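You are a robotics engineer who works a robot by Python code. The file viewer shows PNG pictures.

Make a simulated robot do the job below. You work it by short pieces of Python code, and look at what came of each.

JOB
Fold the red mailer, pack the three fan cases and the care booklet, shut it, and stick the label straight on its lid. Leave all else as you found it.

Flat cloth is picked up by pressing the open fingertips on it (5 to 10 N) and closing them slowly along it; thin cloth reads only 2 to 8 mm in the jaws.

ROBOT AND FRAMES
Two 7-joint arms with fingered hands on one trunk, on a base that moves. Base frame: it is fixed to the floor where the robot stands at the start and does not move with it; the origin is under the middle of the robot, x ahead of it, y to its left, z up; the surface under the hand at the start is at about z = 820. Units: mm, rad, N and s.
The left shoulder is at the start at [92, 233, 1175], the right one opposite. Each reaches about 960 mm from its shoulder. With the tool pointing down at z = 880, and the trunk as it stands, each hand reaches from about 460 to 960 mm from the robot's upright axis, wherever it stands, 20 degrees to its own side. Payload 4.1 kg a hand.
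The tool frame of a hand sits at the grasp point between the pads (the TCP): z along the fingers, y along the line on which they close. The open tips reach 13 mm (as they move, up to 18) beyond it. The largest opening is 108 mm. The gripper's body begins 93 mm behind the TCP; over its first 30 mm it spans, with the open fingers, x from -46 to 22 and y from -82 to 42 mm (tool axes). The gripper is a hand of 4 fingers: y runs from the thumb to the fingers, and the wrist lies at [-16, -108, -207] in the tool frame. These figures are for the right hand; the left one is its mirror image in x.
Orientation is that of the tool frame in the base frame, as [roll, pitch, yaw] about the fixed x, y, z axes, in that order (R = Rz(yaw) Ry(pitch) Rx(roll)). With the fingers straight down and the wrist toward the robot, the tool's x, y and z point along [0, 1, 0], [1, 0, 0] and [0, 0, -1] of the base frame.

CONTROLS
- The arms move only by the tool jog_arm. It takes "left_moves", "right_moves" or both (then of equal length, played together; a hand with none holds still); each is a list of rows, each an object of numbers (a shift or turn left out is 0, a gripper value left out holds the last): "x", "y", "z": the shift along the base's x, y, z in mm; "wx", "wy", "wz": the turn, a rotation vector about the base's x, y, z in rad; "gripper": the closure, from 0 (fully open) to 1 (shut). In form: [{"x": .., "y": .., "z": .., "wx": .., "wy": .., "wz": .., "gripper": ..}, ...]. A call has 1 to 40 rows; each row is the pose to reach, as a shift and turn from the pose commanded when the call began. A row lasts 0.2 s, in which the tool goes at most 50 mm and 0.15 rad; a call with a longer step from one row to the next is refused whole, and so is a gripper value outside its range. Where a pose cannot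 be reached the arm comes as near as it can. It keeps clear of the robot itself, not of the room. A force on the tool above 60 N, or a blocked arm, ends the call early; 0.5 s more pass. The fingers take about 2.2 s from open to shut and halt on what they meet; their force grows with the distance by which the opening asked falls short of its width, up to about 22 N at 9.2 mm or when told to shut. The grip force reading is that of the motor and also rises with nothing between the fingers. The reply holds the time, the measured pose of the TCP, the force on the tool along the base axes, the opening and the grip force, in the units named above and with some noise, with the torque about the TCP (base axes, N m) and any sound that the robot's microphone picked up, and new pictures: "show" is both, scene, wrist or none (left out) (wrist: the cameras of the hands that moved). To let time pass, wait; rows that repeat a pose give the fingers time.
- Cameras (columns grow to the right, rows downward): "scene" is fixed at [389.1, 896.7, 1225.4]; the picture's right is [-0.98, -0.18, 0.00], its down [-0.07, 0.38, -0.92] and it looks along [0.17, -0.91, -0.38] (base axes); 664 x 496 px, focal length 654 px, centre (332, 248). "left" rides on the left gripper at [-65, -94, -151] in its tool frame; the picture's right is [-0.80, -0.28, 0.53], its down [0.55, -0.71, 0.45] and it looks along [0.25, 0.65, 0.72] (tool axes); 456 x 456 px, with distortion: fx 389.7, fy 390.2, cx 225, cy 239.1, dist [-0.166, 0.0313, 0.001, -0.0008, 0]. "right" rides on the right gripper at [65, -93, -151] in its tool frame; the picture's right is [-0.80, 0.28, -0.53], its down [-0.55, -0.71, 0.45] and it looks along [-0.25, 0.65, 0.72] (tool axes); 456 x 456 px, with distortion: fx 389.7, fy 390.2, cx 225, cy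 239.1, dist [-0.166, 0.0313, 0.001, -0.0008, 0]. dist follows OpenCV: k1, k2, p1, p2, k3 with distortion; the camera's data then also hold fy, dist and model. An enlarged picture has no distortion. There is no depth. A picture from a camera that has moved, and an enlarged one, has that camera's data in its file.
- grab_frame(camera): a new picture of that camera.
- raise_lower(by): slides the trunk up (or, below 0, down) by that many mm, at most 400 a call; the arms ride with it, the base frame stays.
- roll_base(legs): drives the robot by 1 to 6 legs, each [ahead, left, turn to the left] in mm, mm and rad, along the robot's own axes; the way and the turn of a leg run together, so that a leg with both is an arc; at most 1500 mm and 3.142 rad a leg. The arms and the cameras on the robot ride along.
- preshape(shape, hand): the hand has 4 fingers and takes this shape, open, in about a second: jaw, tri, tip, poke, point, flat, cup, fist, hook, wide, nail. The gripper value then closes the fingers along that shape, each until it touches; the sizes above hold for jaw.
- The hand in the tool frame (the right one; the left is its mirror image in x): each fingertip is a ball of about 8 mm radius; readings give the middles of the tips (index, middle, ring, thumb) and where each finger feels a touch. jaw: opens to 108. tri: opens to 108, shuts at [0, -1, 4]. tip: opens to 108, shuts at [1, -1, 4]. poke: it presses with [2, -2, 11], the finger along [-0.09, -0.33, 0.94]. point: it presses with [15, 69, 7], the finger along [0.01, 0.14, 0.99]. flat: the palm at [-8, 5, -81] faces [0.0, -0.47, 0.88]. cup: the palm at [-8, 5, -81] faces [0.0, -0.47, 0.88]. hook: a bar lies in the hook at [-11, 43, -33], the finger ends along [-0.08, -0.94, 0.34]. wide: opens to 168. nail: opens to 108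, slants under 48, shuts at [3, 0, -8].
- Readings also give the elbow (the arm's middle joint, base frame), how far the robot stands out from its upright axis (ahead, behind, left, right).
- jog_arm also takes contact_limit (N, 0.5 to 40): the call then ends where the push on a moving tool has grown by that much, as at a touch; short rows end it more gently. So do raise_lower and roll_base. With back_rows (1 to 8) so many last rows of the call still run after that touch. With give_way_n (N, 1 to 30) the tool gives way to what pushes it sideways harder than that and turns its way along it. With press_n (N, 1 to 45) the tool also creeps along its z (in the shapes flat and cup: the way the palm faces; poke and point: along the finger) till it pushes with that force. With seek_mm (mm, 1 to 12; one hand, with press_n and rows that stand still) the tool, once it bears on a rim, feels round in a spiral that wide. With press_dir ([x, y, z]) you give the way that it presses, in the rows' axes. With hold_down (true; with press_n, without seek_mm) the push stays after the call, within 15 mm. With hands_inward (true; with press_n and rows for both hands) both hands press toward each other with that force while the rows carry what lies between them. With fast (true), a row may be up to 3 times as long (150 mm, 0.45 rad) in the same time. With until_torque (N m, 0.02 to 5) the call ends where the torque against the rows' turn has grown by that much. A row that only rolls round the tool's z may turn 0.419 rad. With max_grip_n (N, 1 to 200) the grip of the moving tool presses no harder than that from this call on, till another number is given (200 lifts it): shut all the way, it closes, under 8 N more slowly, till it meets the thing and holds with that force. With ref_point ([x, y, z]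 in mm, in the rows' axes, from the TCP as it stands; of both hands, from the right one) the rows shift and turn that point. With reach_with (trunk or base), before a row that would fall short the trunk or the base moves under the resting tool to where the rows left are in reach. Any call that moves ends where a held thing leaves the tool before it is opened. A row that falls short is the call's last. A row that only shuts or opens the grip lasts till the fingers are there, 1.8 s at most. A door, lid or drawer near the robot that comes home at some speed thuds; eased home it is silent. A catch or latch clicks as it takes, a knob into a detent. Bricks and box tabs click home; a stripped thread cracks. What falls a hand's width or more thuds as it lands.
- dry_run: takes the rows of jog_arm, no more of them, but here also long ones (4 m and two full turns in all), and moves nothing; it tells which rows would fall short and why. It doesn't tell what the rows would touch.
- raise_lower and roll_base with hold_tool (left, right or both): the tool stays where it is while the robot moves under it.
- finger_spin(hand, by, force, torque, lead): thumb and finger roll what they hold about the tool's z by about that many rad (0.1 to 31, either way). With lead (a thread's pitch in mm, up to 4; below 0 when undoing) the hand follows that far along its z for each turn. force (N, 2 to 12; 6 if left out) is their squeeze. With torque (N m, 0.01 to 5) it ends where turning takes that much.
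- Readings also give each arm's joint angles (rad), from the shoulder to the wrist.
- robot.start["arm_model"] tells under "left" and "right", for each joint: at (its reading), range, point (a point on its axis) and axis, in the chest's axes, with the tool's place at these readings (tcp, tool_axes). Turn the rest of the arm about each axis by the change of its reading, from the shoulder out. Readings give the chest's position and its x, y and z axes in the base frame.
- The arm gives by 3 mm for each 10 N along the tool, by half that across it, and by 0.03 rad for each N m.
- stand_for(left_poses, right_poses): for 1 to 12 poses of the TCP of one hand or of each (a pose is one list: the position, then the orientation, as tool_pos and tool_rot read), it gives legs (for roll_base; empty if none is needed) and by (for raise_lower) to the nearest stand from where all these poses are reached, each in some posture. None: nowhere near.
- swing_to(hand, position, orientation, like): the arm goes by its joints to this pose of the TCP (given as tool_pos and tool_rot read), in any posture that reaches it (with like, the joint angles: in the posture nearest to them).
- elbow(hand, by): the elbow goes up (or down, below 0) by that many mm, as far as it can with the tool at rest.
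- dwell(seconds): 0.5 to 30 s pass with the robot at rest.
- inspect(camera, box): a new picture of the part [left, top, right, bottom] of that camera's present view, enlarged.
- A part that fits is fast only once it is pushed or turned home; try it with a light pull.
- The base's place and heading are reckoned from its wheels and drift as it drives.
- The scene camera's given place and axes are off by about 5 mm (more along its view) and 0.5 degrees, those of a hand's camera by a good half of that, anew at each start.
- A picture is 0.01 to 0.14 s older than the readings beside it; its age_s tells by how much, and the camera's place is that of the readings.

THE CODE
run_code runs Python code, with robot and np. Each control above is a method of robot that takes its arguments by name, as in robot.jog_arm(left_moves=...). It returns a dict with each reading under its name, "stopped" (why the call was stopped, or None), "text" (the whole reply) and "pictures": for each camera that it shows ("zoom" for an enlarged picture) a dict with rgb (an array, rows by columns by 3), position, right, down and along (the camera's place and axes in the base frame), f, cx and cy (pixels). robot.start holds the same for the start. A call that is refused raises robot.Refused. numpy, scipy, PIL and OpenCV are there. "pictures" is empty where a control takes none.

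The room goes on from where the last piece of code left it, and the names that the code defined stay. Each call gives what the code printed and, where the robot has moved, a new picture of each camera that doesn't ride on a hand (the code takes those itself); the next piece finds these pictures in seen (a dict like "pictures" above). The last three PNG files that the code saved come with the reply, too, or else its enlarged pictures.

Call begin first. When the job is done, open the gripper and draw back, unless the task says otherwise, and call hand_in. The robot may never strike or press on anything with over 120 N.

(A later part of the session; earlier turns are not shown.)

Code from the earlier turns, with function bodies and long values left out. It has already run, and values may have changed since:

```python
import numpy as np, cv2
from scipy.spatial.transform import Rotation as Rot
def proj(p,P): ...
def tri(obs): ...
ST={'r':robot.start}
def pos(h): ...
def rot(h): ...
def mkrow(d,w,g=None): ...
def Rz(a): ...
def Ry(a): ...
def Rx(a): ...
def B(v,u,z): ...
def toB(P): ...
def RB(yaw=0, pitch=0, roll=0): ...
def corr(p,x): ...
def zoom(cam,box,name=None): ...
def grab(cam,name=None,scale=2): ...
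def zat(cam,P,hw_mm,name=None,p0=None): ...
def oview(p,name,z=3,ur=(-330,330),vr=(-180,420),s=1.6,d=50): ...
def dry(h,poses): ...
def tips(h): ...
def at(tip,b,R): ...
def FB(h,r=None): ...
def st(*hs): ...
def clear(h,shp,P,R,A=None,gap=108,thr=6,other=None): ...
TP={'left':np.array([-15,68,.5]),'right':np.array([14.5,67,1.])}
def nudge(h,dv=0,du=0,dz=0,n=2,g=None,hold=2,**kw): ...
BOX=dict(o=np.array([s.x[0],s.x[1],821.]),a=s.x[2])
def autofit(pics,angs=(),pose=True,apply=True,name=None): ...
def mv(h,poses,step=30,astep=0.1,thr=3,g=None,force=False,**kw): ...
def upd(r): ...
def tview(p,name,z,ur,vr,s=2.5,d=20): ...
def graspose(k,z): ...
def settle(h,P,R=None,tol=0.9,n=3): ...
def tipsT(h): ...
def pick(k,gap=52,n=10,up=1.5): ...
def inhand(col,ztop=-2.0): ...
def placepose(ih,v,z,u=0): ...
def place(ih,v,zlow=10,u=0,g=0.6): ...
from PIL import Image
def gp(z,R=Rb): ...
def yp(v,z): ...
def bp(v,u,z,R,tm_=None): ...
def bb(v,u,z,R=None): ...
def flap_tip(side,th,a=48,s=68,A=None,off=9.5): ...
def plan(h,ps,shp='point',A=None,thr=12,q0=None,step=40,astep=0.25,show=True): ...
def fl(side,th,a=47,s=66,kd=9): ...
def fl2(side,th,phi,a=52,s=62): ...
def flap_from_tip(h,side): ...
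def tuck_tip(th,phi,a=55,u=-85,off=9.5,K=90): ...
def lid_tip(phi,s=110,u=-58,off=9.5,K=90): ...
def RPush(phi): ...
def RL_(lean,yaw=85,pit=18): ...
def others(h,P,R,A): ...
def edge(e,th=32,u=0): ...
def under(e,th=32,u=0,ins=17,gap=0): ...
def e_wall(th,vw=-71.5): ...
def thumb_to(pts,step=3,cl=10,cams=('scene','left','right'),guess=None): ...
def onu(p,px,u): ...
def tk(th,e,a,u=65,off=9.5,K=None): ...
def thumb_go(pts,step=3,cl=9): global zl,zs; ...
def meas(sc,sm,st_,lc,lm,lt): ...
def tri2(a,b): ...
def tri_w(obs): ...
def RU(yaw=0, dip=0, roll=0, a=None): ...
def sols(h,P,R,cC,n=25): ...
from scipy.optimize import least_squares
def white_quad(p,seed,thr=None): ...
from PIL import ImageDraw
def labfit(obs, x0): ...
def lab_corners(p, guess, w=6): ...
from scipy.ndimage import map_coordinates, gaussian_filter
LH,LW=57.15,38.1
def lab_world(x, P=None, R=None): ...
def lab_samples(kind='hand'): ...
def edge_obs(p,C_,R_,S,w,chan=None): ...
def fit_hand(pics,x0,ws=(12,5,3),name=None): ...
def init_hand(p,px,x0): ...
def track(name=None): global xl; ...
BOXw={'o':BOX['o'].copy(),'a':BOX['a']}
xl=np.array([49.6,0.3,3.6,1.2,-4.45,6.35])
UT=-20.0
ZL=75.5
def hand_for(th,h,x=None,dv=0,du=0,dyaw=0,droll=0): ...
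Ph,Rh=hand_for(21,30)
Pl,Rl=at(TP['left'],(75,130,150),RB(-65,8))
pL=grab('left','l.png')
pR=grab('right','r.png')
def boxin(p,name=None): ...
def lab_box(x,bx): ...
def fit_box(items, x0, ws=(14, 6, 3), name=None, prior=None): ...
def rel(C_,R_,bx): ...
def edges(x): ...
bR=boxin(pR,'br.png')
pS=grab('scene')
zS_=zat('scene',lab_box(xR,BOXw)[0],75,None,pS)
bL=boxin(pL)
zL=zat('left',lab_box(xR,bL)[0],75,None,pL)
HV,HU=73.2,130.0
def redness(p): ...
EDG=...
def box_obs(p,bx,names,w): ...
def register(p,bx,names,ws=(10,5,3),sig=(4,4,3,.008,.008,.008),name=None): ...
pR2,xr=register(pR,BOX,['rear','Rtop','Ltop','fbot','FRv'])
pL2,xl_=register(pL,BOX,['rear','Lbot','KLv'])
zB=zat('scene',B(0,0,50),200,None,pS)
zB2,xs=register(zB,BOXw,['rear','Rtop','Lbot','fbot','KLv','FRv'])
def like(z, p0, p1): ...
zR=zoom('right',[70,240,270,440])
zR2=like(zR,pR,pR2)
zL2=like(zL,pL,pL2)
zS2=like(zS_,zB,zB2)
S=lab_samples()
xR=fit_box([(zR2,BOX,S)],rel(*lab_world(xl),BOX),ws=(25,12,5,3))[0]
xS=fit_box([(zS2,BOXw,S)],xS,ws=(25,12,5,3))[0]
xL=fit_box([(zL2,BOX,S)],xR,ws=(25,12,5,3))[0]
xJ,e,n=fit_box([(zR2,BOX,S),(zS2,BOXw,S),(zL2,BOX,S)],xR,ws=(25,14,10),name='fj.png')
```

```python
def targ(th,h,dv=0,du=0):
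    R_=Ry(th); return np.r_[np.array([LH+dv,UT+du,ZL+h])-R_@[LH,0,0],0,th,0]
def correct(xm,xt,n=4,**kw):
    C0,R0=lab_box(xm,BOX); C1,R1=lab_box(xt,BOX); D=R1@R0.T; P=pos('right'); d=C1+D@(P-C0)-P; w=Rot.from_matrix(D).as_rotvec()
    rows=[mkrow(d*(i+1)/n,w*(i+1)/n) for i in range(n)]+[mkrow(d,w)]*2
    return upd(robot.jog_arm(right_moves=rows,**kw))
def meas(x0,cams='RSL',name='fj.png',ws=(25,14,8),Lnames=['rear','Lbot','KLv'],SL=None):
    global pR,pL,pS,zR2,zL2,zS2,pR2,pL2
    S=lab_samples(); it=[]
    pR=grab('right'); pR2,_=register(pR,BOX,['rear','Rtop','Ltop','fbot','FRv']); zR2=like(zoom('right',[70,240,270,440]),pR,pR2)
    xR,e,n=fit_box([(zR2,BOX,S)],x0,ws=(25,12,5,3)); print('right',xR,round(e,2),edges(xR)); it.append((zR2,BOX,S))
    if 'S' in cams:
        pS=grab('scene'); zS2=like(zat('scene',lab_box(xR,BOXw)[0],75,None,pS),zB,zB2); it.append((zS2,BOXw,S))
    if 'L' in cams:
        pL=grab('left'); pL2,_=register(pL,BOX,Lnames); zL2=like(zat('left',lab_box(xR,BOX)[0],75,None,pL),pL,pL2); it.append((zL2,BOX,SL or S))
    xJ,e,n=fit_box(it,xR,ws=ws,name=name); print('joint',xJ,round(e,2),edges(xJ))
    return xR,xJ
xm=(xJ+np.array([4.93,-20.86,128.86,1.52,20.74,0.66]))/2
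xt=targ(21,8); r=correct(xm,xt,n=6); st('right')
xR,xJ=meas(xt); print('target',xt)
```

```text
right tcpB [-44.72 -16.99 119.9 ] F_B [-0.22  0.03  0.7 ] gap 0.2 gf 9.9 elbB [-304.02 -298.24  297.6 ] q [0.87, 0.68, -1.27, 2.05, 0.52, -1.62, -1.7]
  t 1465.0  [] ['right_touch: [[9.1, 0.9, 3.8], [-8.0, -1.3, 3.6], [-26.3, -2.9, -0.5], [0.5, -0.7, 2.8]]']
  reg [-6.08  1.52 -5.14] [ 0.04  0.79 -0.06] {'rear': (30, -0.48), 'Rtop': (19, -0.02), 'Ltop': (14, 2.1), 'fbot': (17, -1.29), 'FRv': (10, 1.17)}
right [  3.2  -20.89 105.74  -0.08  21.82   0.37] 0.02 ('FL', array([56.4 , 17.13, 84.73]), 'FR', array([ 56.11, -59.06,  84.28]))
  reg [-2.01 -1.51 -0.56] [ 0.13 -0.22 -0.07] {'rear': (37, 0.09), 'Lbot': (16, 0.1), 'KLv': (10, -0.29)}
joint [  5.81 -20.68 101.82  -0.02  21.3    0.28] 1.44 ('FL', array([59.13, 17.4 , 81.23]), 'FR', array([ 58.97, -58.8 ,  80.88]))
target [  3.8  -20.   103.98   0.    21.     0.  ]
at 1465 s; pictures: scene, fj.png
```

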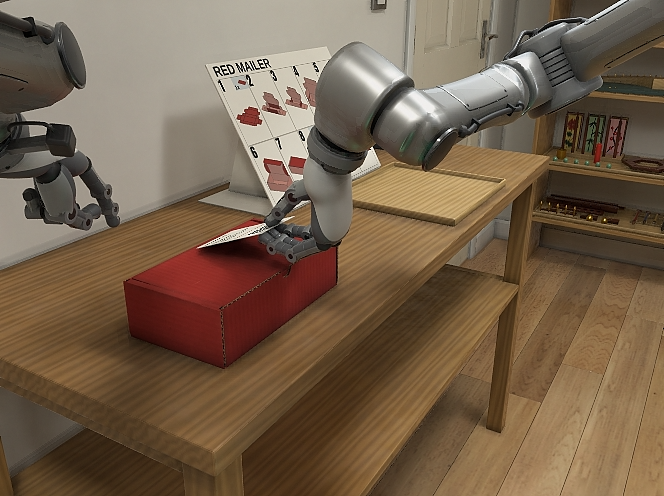

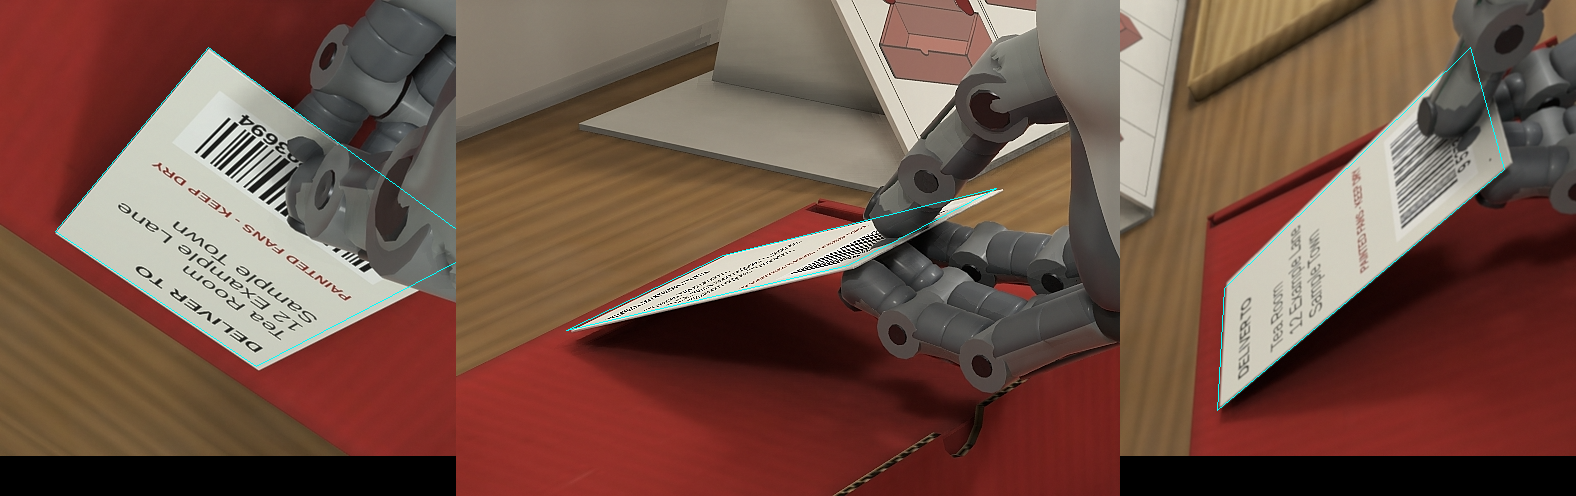

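```python
z=track(); p0=xl[4]
for i in range(5):
    nudge('right',0,0,-2.0,n=1,hold=1); z=track(); print('   tcp',toB(pos('right')),FB('right'))
    if xl[4]<p0-0.45: break
xR,xJ=meas(targ(21,0))
```

```text
t 1465.0 [50.6   0.66  2.81  1.95 -4.49  6.77] 0.02 62
t 1465.9 [49.43  2.27  3.71  2.17 -4.38  6.74] 0.02 62
   tcp [-44.77 -17.43 117.8 ] [-0.32 -0.   -0.1 ]
t 1466.8 [50.38  1.12  3.18  1.11 -4.18  6.96] 0.02 62
   tcp [-45.5  -17.79 116.4 ] [ 0.16 -0.16  0.2 ]
t 1467.7 [50.77  0.56  4.42  0.76 -4.83  7.07] 0.02 62
   tcp [-46.24 -16.88 113.7 ] [-0.17  0.79 -0.3 ]
t 1468.6 [50.17  0.62  6.01  0.58 -6.    7.2 ] 0.02 62
   tcp [-45.86 -16.75 111.1 ] [-0.39  0.5   0.7 ]
  reg [-7.64  0.42 -4.99] [-0.01  0.79 -0.01] {'rear': (28, -0.46), 'Rtop': (17, -0.07), 'Ltop': (12, 1.88), 'fbot': (16, -1.29), 'FRv': (10, 1.23)}
right [  3.41 -22.14  99.74  -1.37  20.13   0.26] 0.02 ('FL', array([58.03, 14.66, 80.23]), 'FR', array([ 56.09, -61.52,  79.9 ]))
  reg [-2.04 -1.52 -0.55] [ 0.14 -0.23 -0.06] {'rear': (37, 0.09), 'Lbot': (16, 0.1), 'KLv': (10, -0.29)}
joint [  5.68 -21.94  96.17  -1.31  19.64   0.1 ] 1.46 ('FL', array([60.38, 14.91, 77.02]), 'FR', array([ 58.59, -61.27,  76.89]))
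at 1469 s; pictures: scene, fj.png
```

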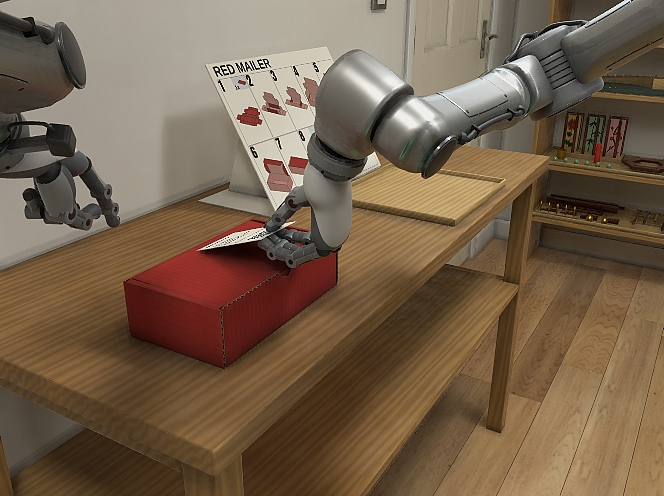

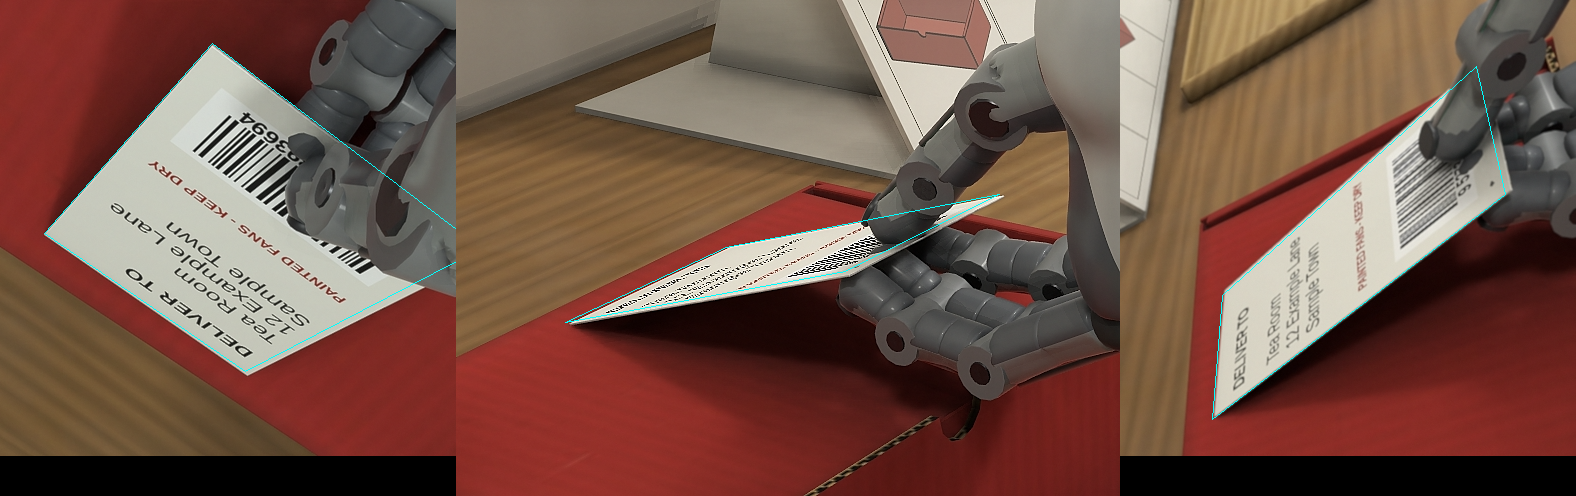

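```python
xm=(xR+xJ)/2; xt=xm.copy(); xt[3]=0; xt[1]=UT; xt[5]=xm[5]; xt[0]=xm[0]-0.8
r=correct(xm,xt,n=2)
RLf=RB(-70,5)
print(clear('left','point',*at(TP['left'],(45,UT,90),RLf),None,100,10,other=('right','jaw',pos('right'),rot('right'),0)))
xR,xJ=meas(xt,name='fj.png')
plan('left',[at(TP['left'],(50,40,135),RLf),at(TP['left'],(46,UT,108),RLf)],'point',step=80);
```

```text
lid:i2=4
  reg [-3.46 -1.46 -2.15] [-0.23 -0.36 -0.11] {'rear': (28, 0.06), 'Rtop': (17, -0.36), 'Ltop': (0, 0.0), 'fbot': (16, -0.39), 'FRv': (10, 0.94)}
right [  2.12 -20.19  97.75  -0.23  19.31  -0.31] 0.02 ('FL', array([56.14, 17.69, 78.67]), 'FR', array([ 55.97, -58.51,  79.05]))
  reg [-2.03 -1.62 -0.53] [ 0.11 -0.22 -0.08] {'rear': (37, 0.08), 'Lbot': (16, 0.12), 'KLv': (10, -0.29)}
joint [  3.49 -20.06  95.95  -0.15  19.05  -0.17] 0.91 ('FL', array([57.58, 17.9 , 77.19]), 'FR', array([ 57.45, -58.3 ,  77.41]))
  [50.0, 156.0, 133.0] [1.22, 0.72, -1.36, 1.49, 1.58, -0.61, -0.25] e 0.0 m 1.02 low (272, 717) 
  [40.0, 111.0, 128.0] [1.25, 0.63, -1.38, 1.46, 1.55, -0.63, -0.21] e 0.0 m 1.03 low (267, 675) 
  [36.0, 51.0, 101.0] [1.26, 0.49, -1.42, 1.36, 1.47, -0.59, -0.14] e 0.1 m 0.89 low (240, 610) 
every row is in reach
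at 1470 s; pictures: scene, fj.png
```

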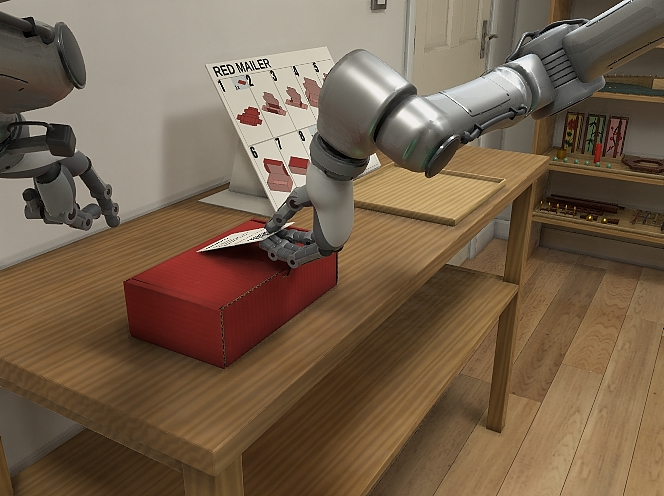

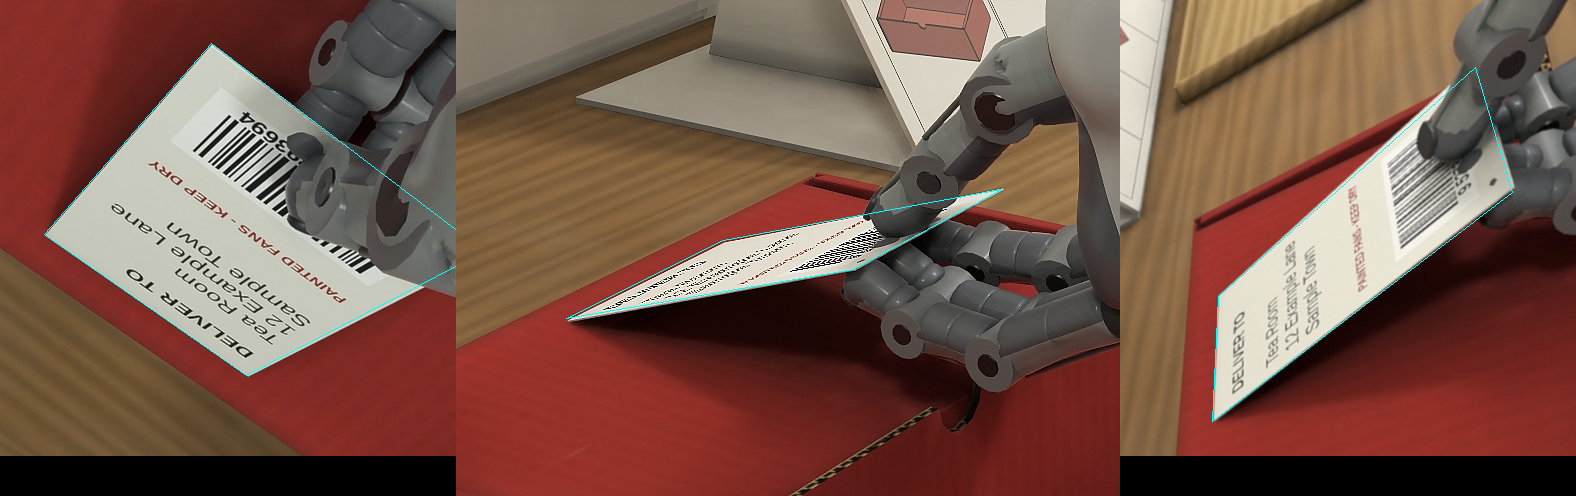

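```python
Pf=at(TP['left'],(48,UT,104),RLf)
mv('left',[at(TP['left'],(50,40,135),RLf),Pf],step=30)
print(settle('left',*Pf)); st(); print(tips('left')[0])
xR,xJ=meas(xJ,cams='R',name=None)
pL=grab('left','l.png'); grab('right','r.png');
```

```text
[-0.8  1.5 -1.1]
left tcpB [39.61 50.04 98.  ] F_B [-0.66 -0.23 -0.7 ] gap 0.0 gf 0.1 elbB [-214.35  423.84  390.8 ] q [1.25, 0.49, -1.42, 1.36, 1.45, -0.58, -0.13]
right tcpB [-46.38 -15.56 111.3 ] F_B [ 0.35 -0.41  0.  ] gap 0.2 gf 10.1 elbB [-307.51 -302.21  298.4 ] q [0.86, 0.69, -1.28, 2.05, 0.5, -1.59, -1.72]
  t 1475.2  [] ['right_touch: [[10.1, 1.6, 2.4], [-9.0, -0.6, 3.7], [-27.4, -2.7, -1.8], [0.2, 0.5, 4.7]]']
[ 47.94 -18.54 104.15]
  reg [-4.92 -0.05 -1.27] [-0.18 -0.05 -0.12] {'rear': (24, -0.09), 'Rtop': (17, -0.26), 'Ltop': (11, 0.2), 'fbot': (16, -0.59), 'FRv': (10, 0.97)}
right [  2.7  -20.22  98.09   0.39  19.33  -0.22] 0.02 ('FL', array([56.32, 18.24, 79.04]), 'FR', array([ 56.93, -57.96,  79.31]))
joint [  2.7  -20.22  98.09   0.39  19.33  -0.22] 0.02 ('FL', array([56.32, 18.24, 79.04]), 'FR', array([ 56.93, -57.96,  79.31]))
at 1475 s; pictures: scene, l.png, r.png
```

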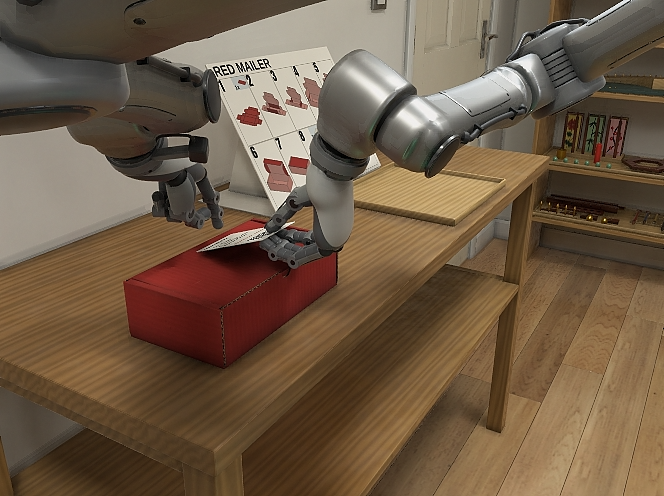

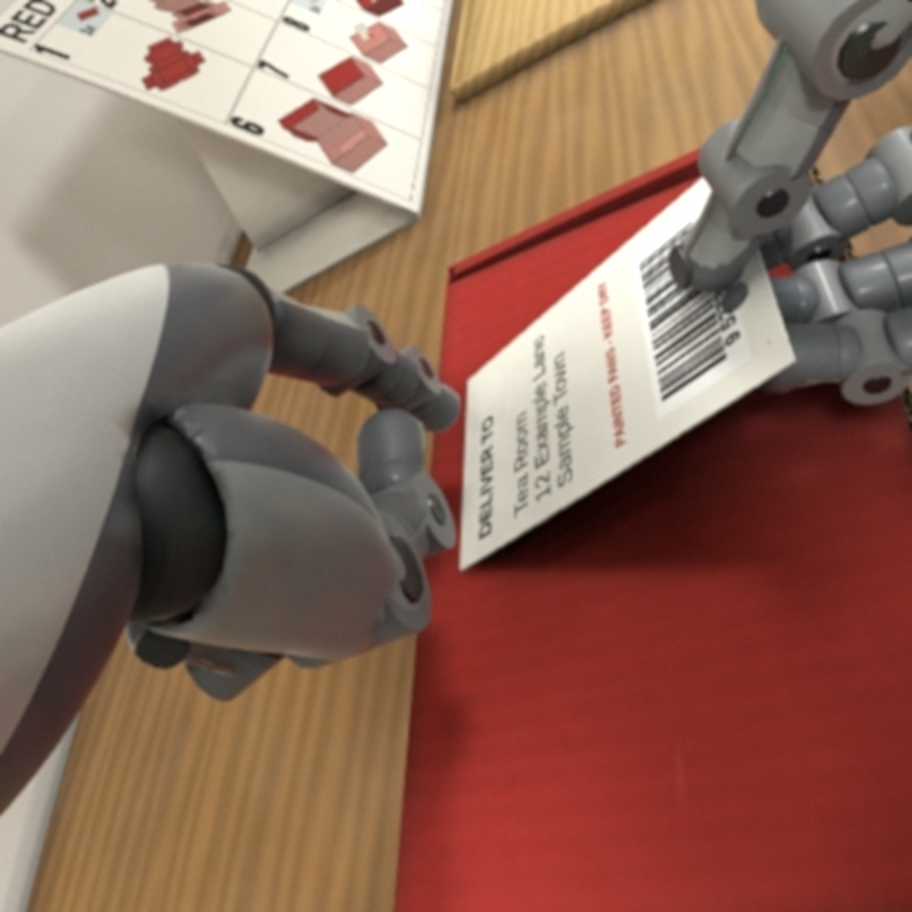

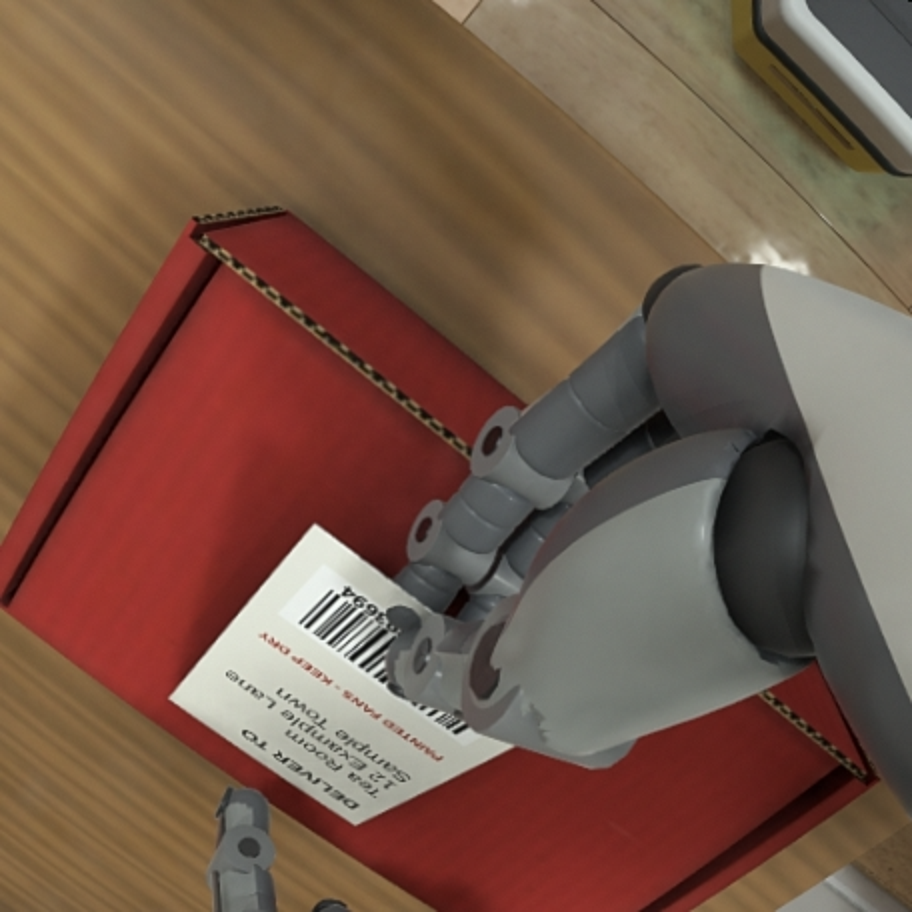

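```python
pL2,_=register(pL,BOX,['rear'])
X,e=tri([(pR2,245/2,809/2),(pL2,438/2,411/2)]); print('tip',toB(X),e,'reading',tips('left')[0])
F0=FB('left').copy()
d=np.array([46.5,UT,96])-toB(X)
nudge('left',*d,n=2,hold=1)
for i in range(7):
    nudge('left',0,0,-2.0,n=1,hold=2); F=FB('left'); tch=ST['r'].get('left_touch')
    print(tips('left')[0],F,tch)
    if F[2]>1.6: break
xR,xJ=meas(xJ,cams='R',name=None)
pL=grab('left','l.png'); grab('right','r.png');
```

```text
reg [-1.34 -0.11 -0.02] [ 0.01 -0.09 -0.01] {'rear': (20, 0.01)}
tip [ 50.6  -20.19 103.86] [0.3374301059870783, 0.3374301059870095] reading [ 47.94 -18.54 104.15]
[ 42.55 -17.35  94.75] [-0.2  -1.87  0.6 ] None
[ 41.81 -18.88  91.65] [ 0.23 -0.34  0.8 ] None
[ 43.69 -17.9   90.35] [0.12 0.57 0.2 ] None
[ 42.72 -18.77  86.65] [-0.13  0.38  0.4 ] None
[ 43.47 -19.35  85.49] [ 0.16 -0.16  0.8 ] [[-16.5, 66.4, 6.4], None, None, None]
[ 43.56 -17.96  84.71] [0.81 0.71 3.2 ] [[-17.3, 68.2, 4.4], None, None, None]
  reg [-4.83 -0.63 -1.18] [-0.3  -0.07 -0.12] {'rear': (17, -0.11), 'Rtop': (17, -0.28), 'Ltop': (11, 0.17), 'fbot': (16, -0.58), 'FRv': (10, 0.98)}
right [  2.36 -20.66  98.12  -0.26  19.36  -0.07] 0.03 ('FL', array([56.43, 17.2 , 79.14]), 'FR', array([ 56.12, -59.  ,  79.23]))
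joint [  2.35 -20.66  98.13  -0.26  19.36  -0.08] 0.03 ('FL', array([56.42, 17.2 , 79.14]), 'FR', array([ 56.11, -59.  ,  79.24]))
at 1483 s; pictures: scene, l.png, r.png
```

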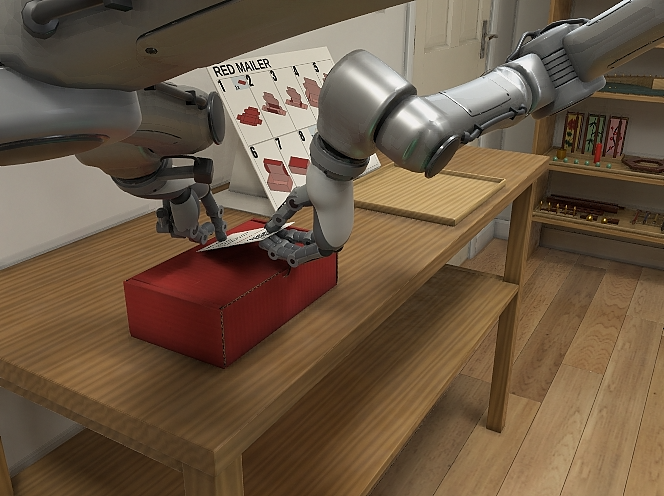

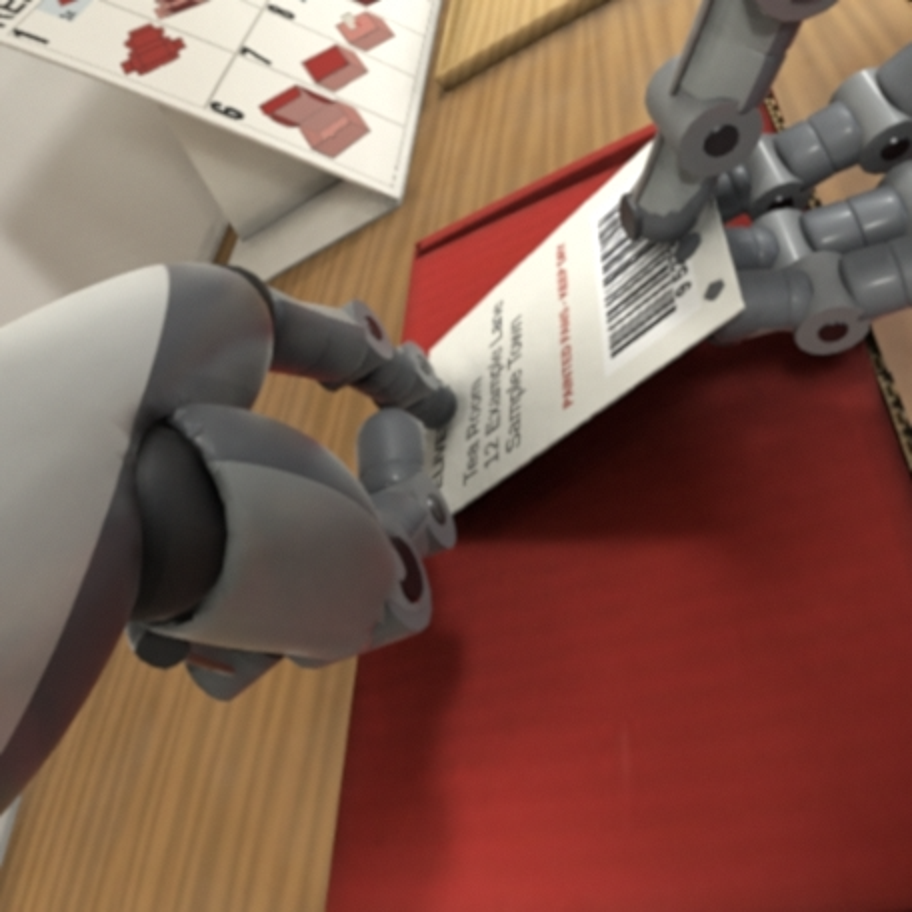

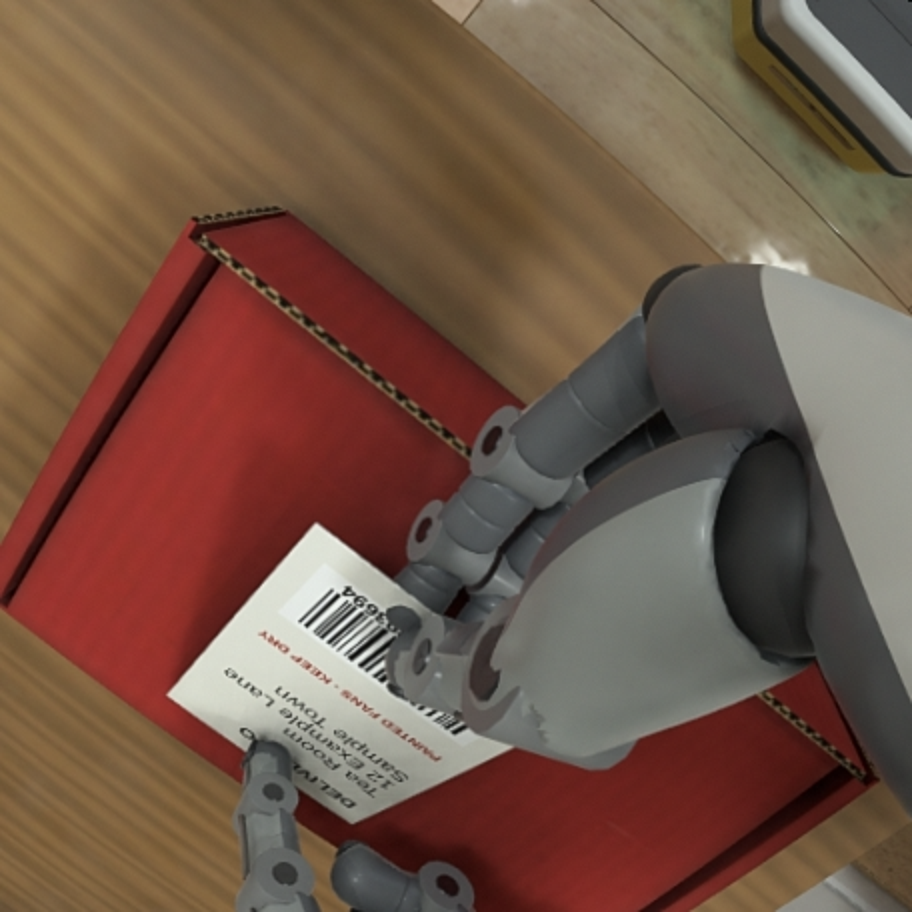

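```python
r=upd(robot.jog_arm(left_moves=[dict(x=0.0)]*2,press_n=2.5,press_dir=[0,0,-1],hold_down=True)); st('left'); print(tips('left')[0])
rows=[mkrow([0,0,0.7*k],[0,0,0],g) for k,g in ((1,0.97),(2,0.94),(3,0.92),(3,0.92),(3,0.92))]
r=upd(robot.jog_arm(right_moves=rows)); st(); print(tips('right'))
xR,xJ=meas(xJ,cams='R',name=None)
pL=grab('left','l.png'); grab('right','r.png'); zat('scene',lab_box(xR,BOXw)[0],90,'zs.png');
```

```text
left tcpB [34.57 50.51 78.3 ] F_B [ 0.83 -0.56  3.2 ] gap 103.9 gf 0.1 elbB [-215.86  421.51  379.1 ] q [1.22, 0.48, -1.42, 1.35, 1.43, -0.56, -0.13]
  t 1483.8  [] ['left_touch: [[-17.5, 67.7, 5.1], -, -, -]', 'right_touch: [[10.4, 0.8, 3.0], [-8.6, -0.3, 4.1], [-27.2, -3.3, -0.9], [1.1, -0.8, 3.9]]']
[ 43.29 -17.96  85.07]
left tcpB [34.48 50.47 78.8 ] F_B [ 0.84 -1.19  2.7 ] gap 103.9 gf 0.1 elbB [-214.67  422.35  380.2 ] q [1.22, 0.48, -1.42, 1.35, 1.43, -0.56, -0.13]
right tcpB [-45.84 -15.9  113.  ] F_B [-0.51  0.25 -0.6 ] gap 9.1 gf 0.0 elbB [-305.97 -299.34  298.5 ] q [0.86, 0.69, -1.28, 2.05, 0.51, -1.6, -1.72]
  t 1485.9  [] ['left_touch: [[-17.1, 65.5, 6.5], -, -, -]']
[[-47.19 -26.37 101.7 ]
 [-46.93  -7.04 101.29]
 [-49.63   9.13 102.11]
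 [-39.04 -15.17 122.71]]
  reg [-4.51 -0.88 -2.94] [-0.22 -0.12 -0.15] {'rear': (17, -0.08), 'Rtop': (17, -0.35), 'Ltop': (11, 0.19), 'fbot': (15, -0.7), 'FRv': (10, 1.22)}
right [  0.64 -20.06  97.67  -0.26  18.92  -0.15] 0.03 ('FL', array([54.83, 17.8 , 79.04]), 'FR', array([ 54.56, -58.4 ,  79.23]))
joint [  0.64 -20.06  97.66  -0.25  18.92  -0.15] 0.03 ('FL', array([54.84, 17.8 , 79.03]), 'FR', array([ 54.57, -58.4 ,  79.22]))
at 1486 s; pictures: scene, l.png, r.png, zs.png
```

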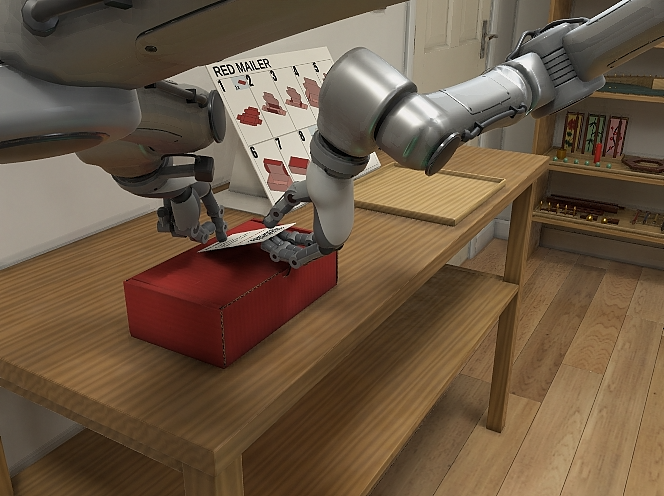

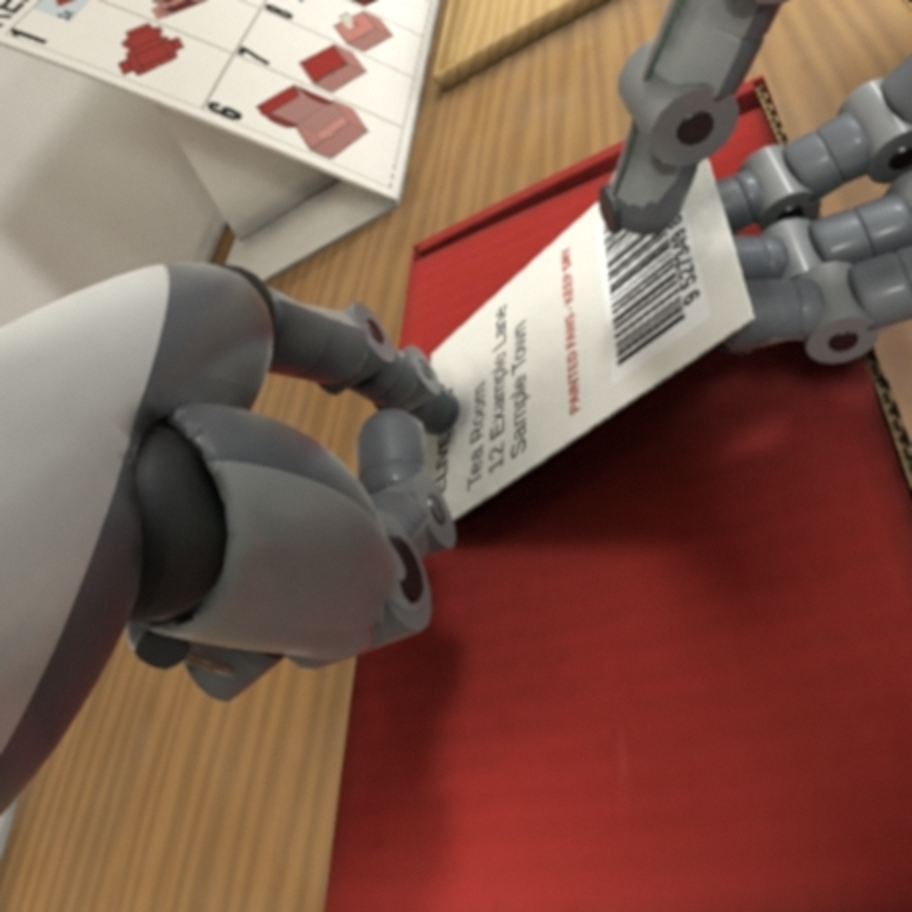

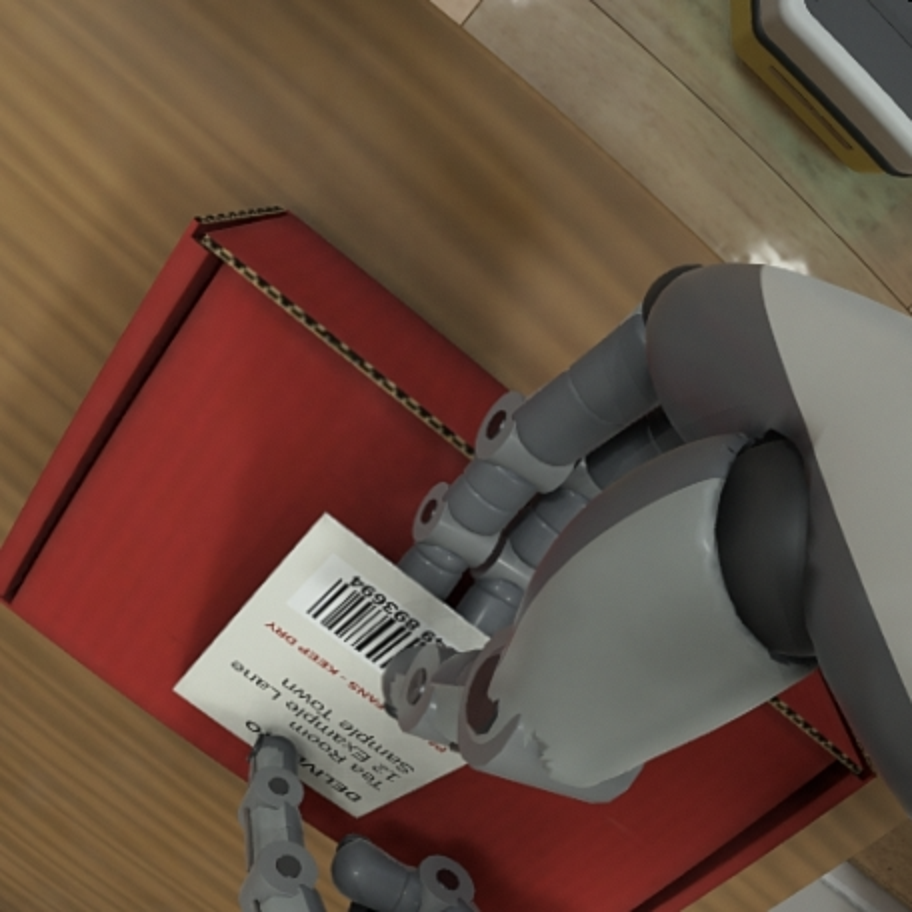

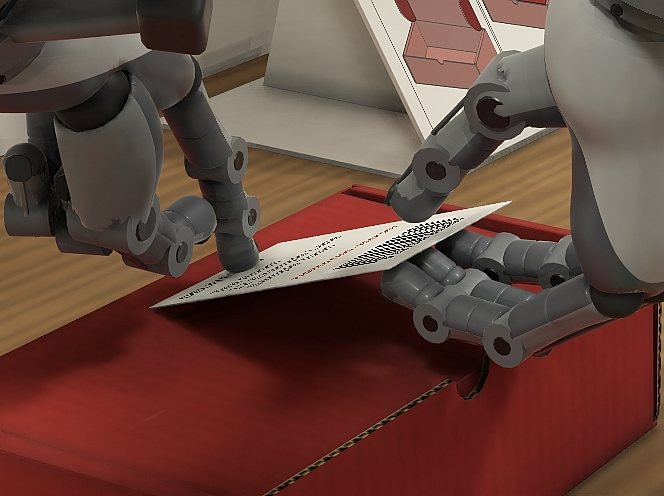

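```python
P0,R0_=pos('right'),rot('right'); Rb=Rz(BOX['a'])
way=[(-3,-1),(-6,-3),(-9,-5),(-12,-7),(-15,-8.5),(-18,-10),(-22,-11),(-28,-11),(-36,-11),(-46,-10)]
for dv,dz in way[::3]: print(dv,dz,clear('right','jaw',P0+Rb@[dv,0,dz],R0_,None,9,6))
print(dry('right',[(P0+Rb@[-46,0,-10],R0_)]).split('\n')[0])
r=upd(robot.jog_arm(right_moves=[mkrow(Rb@[dv,0,dz],[0,0,0]) for dv,dz in way]+[mkrow(Rb@[-46,0,-10],[0,0,0])],contact_limit=4)); st()
pL=grab('left','l.png'); pR=grab('right','r.png'); zat('scene',lab_box(xR,BOXw)[0],90,'zs.png');
```

```text
-3 -1 F:r2=5 F:r1=5
-12 -7 F:r2=1 F:r1=1 F:m1=3 lid:r2=5 lid:r1=6 tuck:r2=6 tuck:r1=6
-22 -11 F:m2=3 F:r2=3 F:i2=5 lid:m2=6
-46 -10 
every row is in reach
left tcpB [33.86 51.64 74.  ] F_B [-0.03  0.09  0.8 ] gap 103.9 gf 0.1 elbB [-215.88  422.77  379.8 ] q [1.22, 0.47, -1.43, 1.34, 1.43, -0.56, -0.14]
right tcpB [-91.93 -17.37 103.2 ] F_B [-0.38 -0.13  0.6 ] gap 7.4 gf 0.0 elbB [-324.58 -307.64  283.3 ] q [0.81, 0.7, -1.33, 2.16, 0.44, -1.66, -1.66]
  t 1488.9  [] ['left_touch: [[-15.3, 67.0, 6.5], -, -, -]']
at 1489 s; pictures: scene, l.png, r.png, zs.png
```

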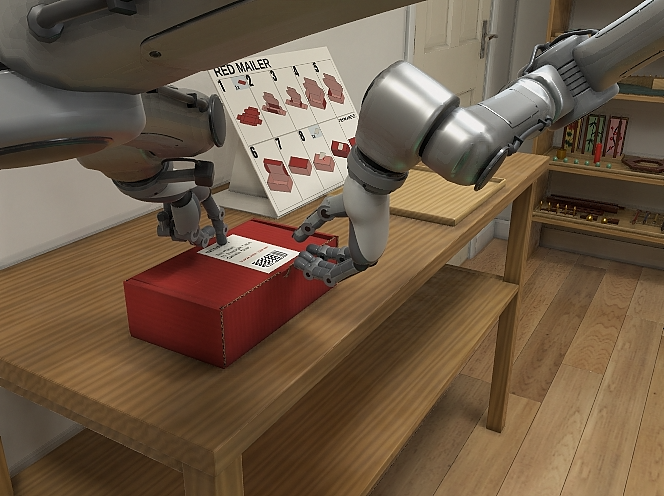

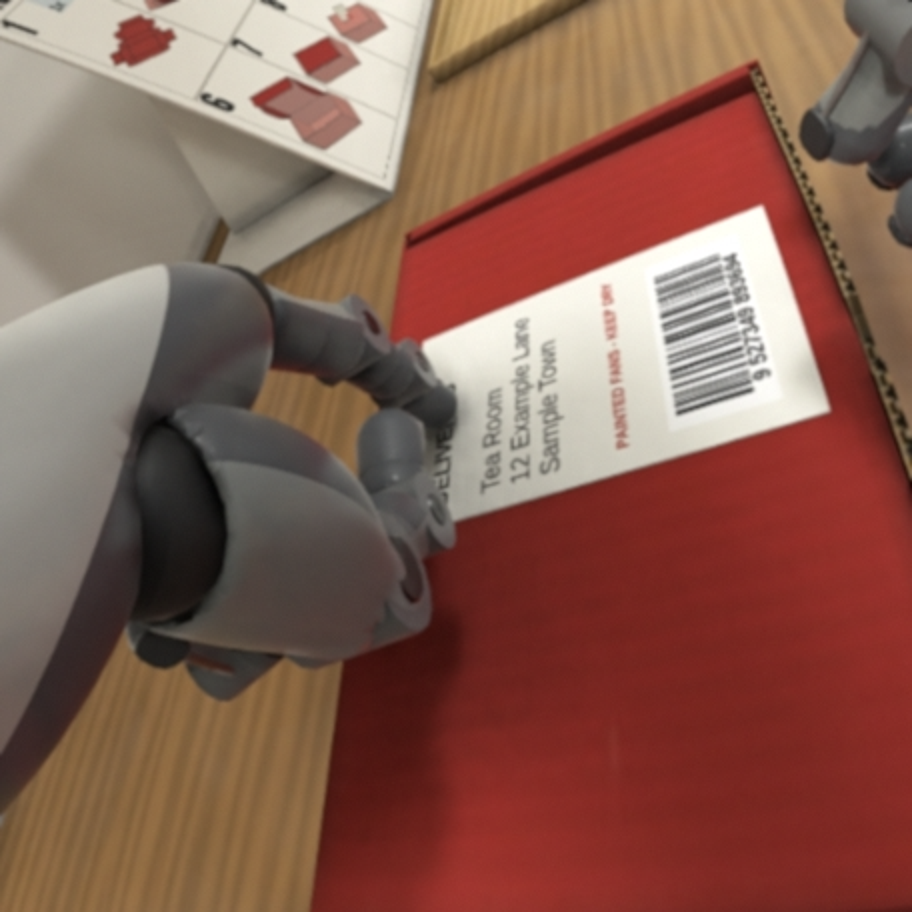

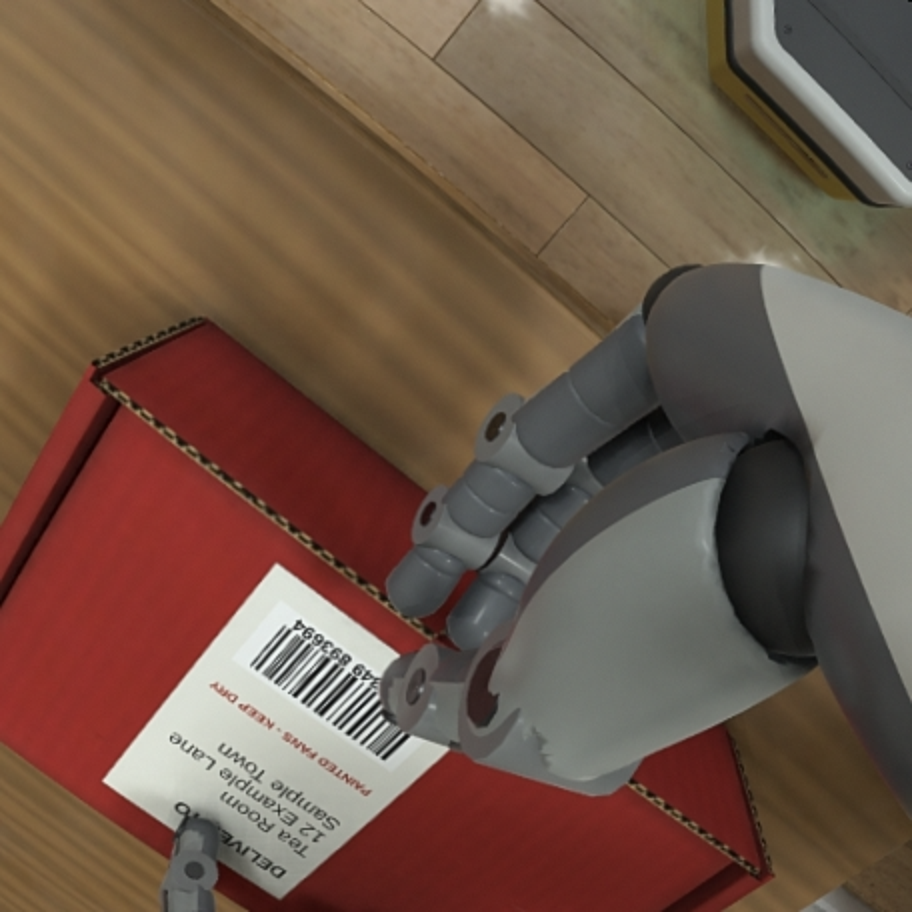

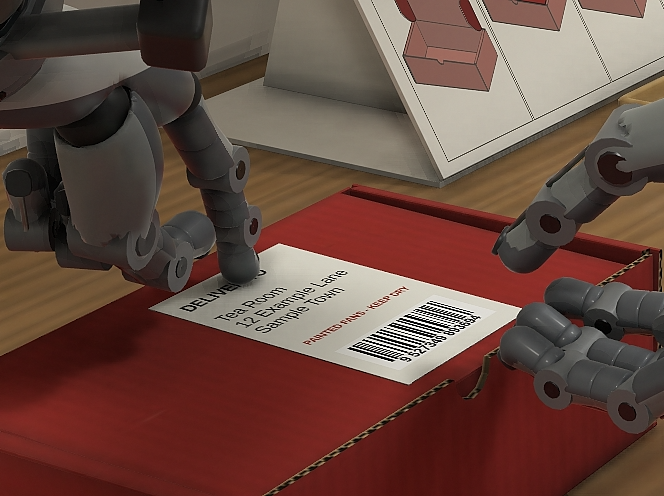

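```python
def flatfit(items,x0,name=None):
    x0=np.array(x0,float); return fit_box(items,x0,ws=(16,8,5),name=name,prior=(np.array([0,0,74.5,0,-1.2,0]),np.array([0,0,3,0,6,6])))
SF=lab_samples('flat')
pR2,_=register(pR,BOX,['rear','Rtop','Ltop','fbot','FRv','FLv'])
zR2=like(zat('right',B(0,UT,75),75,None,pR),pR,pR2)
pS=grab('scene'); zS2=like(zat('scene',B(0,UT,75),80,None,pS),zB,zB2)
pL2,_=register(pL,BOX,['rear','Rtop']); zL2=like(zat('left',B(0,UT,75),75,None,pL),pL,pL2)
x0=[-1.5,-20,75,0,-1,0]
for nm,it in (('R',[(zR2,BOX,SF)]),('S',[(zS2,BOXw,SF)]),('L',[(zL2,BOX,SF)])): print(nm,flatfit(it,x0))
xJ,e,n=flatfit([(zR2,BOX,SF),(zS2,BOXw,SF),(zL2,BOX,SF)],x0,'fj.png'); print('J',xJ,e,n)
oview(pR2,'or.png',z=75,ur=(-150,150),vr=(-95,95),s=4,d=20);
```

```text
reg [-2.55 -1.48 -2.64] [-0.2 -0.3 -0.1] {'rear': (11, -0.02), 'Rtop': (8, -0.86), 'Ltop': (1, 1.29), 'fbot': (15, -0.44), 'FRv': (10, 1.07), 'FLv': (10, -0.01)}
  reg [-1.44 -1.47 -0.3 ] [ 0.07 -0.01 -0.05] {'rear': (16, 0.0), 'Rtop': (22, 0.01)}
R (array([ -2.91, -20.43,  76.59,  -0.2 ,  -2.1 ,  -0.14]), np.float64(0.05765758319349799), 68)
S (array([ -2.14, -19.12,  74.93,   0.11,  -2.19,  -0.23]), np.float64(0.14031681873081836), 72)
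L (array([ -1.96, -21.77,  74.06,  -0.24,  -1.49,  -1.17]), np.float64(0.2006006315024834), 65)
J [ -1.89 -20.26  74.87   0.05  -2.29  -0.14] 1.0037260432293302 189
at 1489 s; pictures: fj.png, or.png
```

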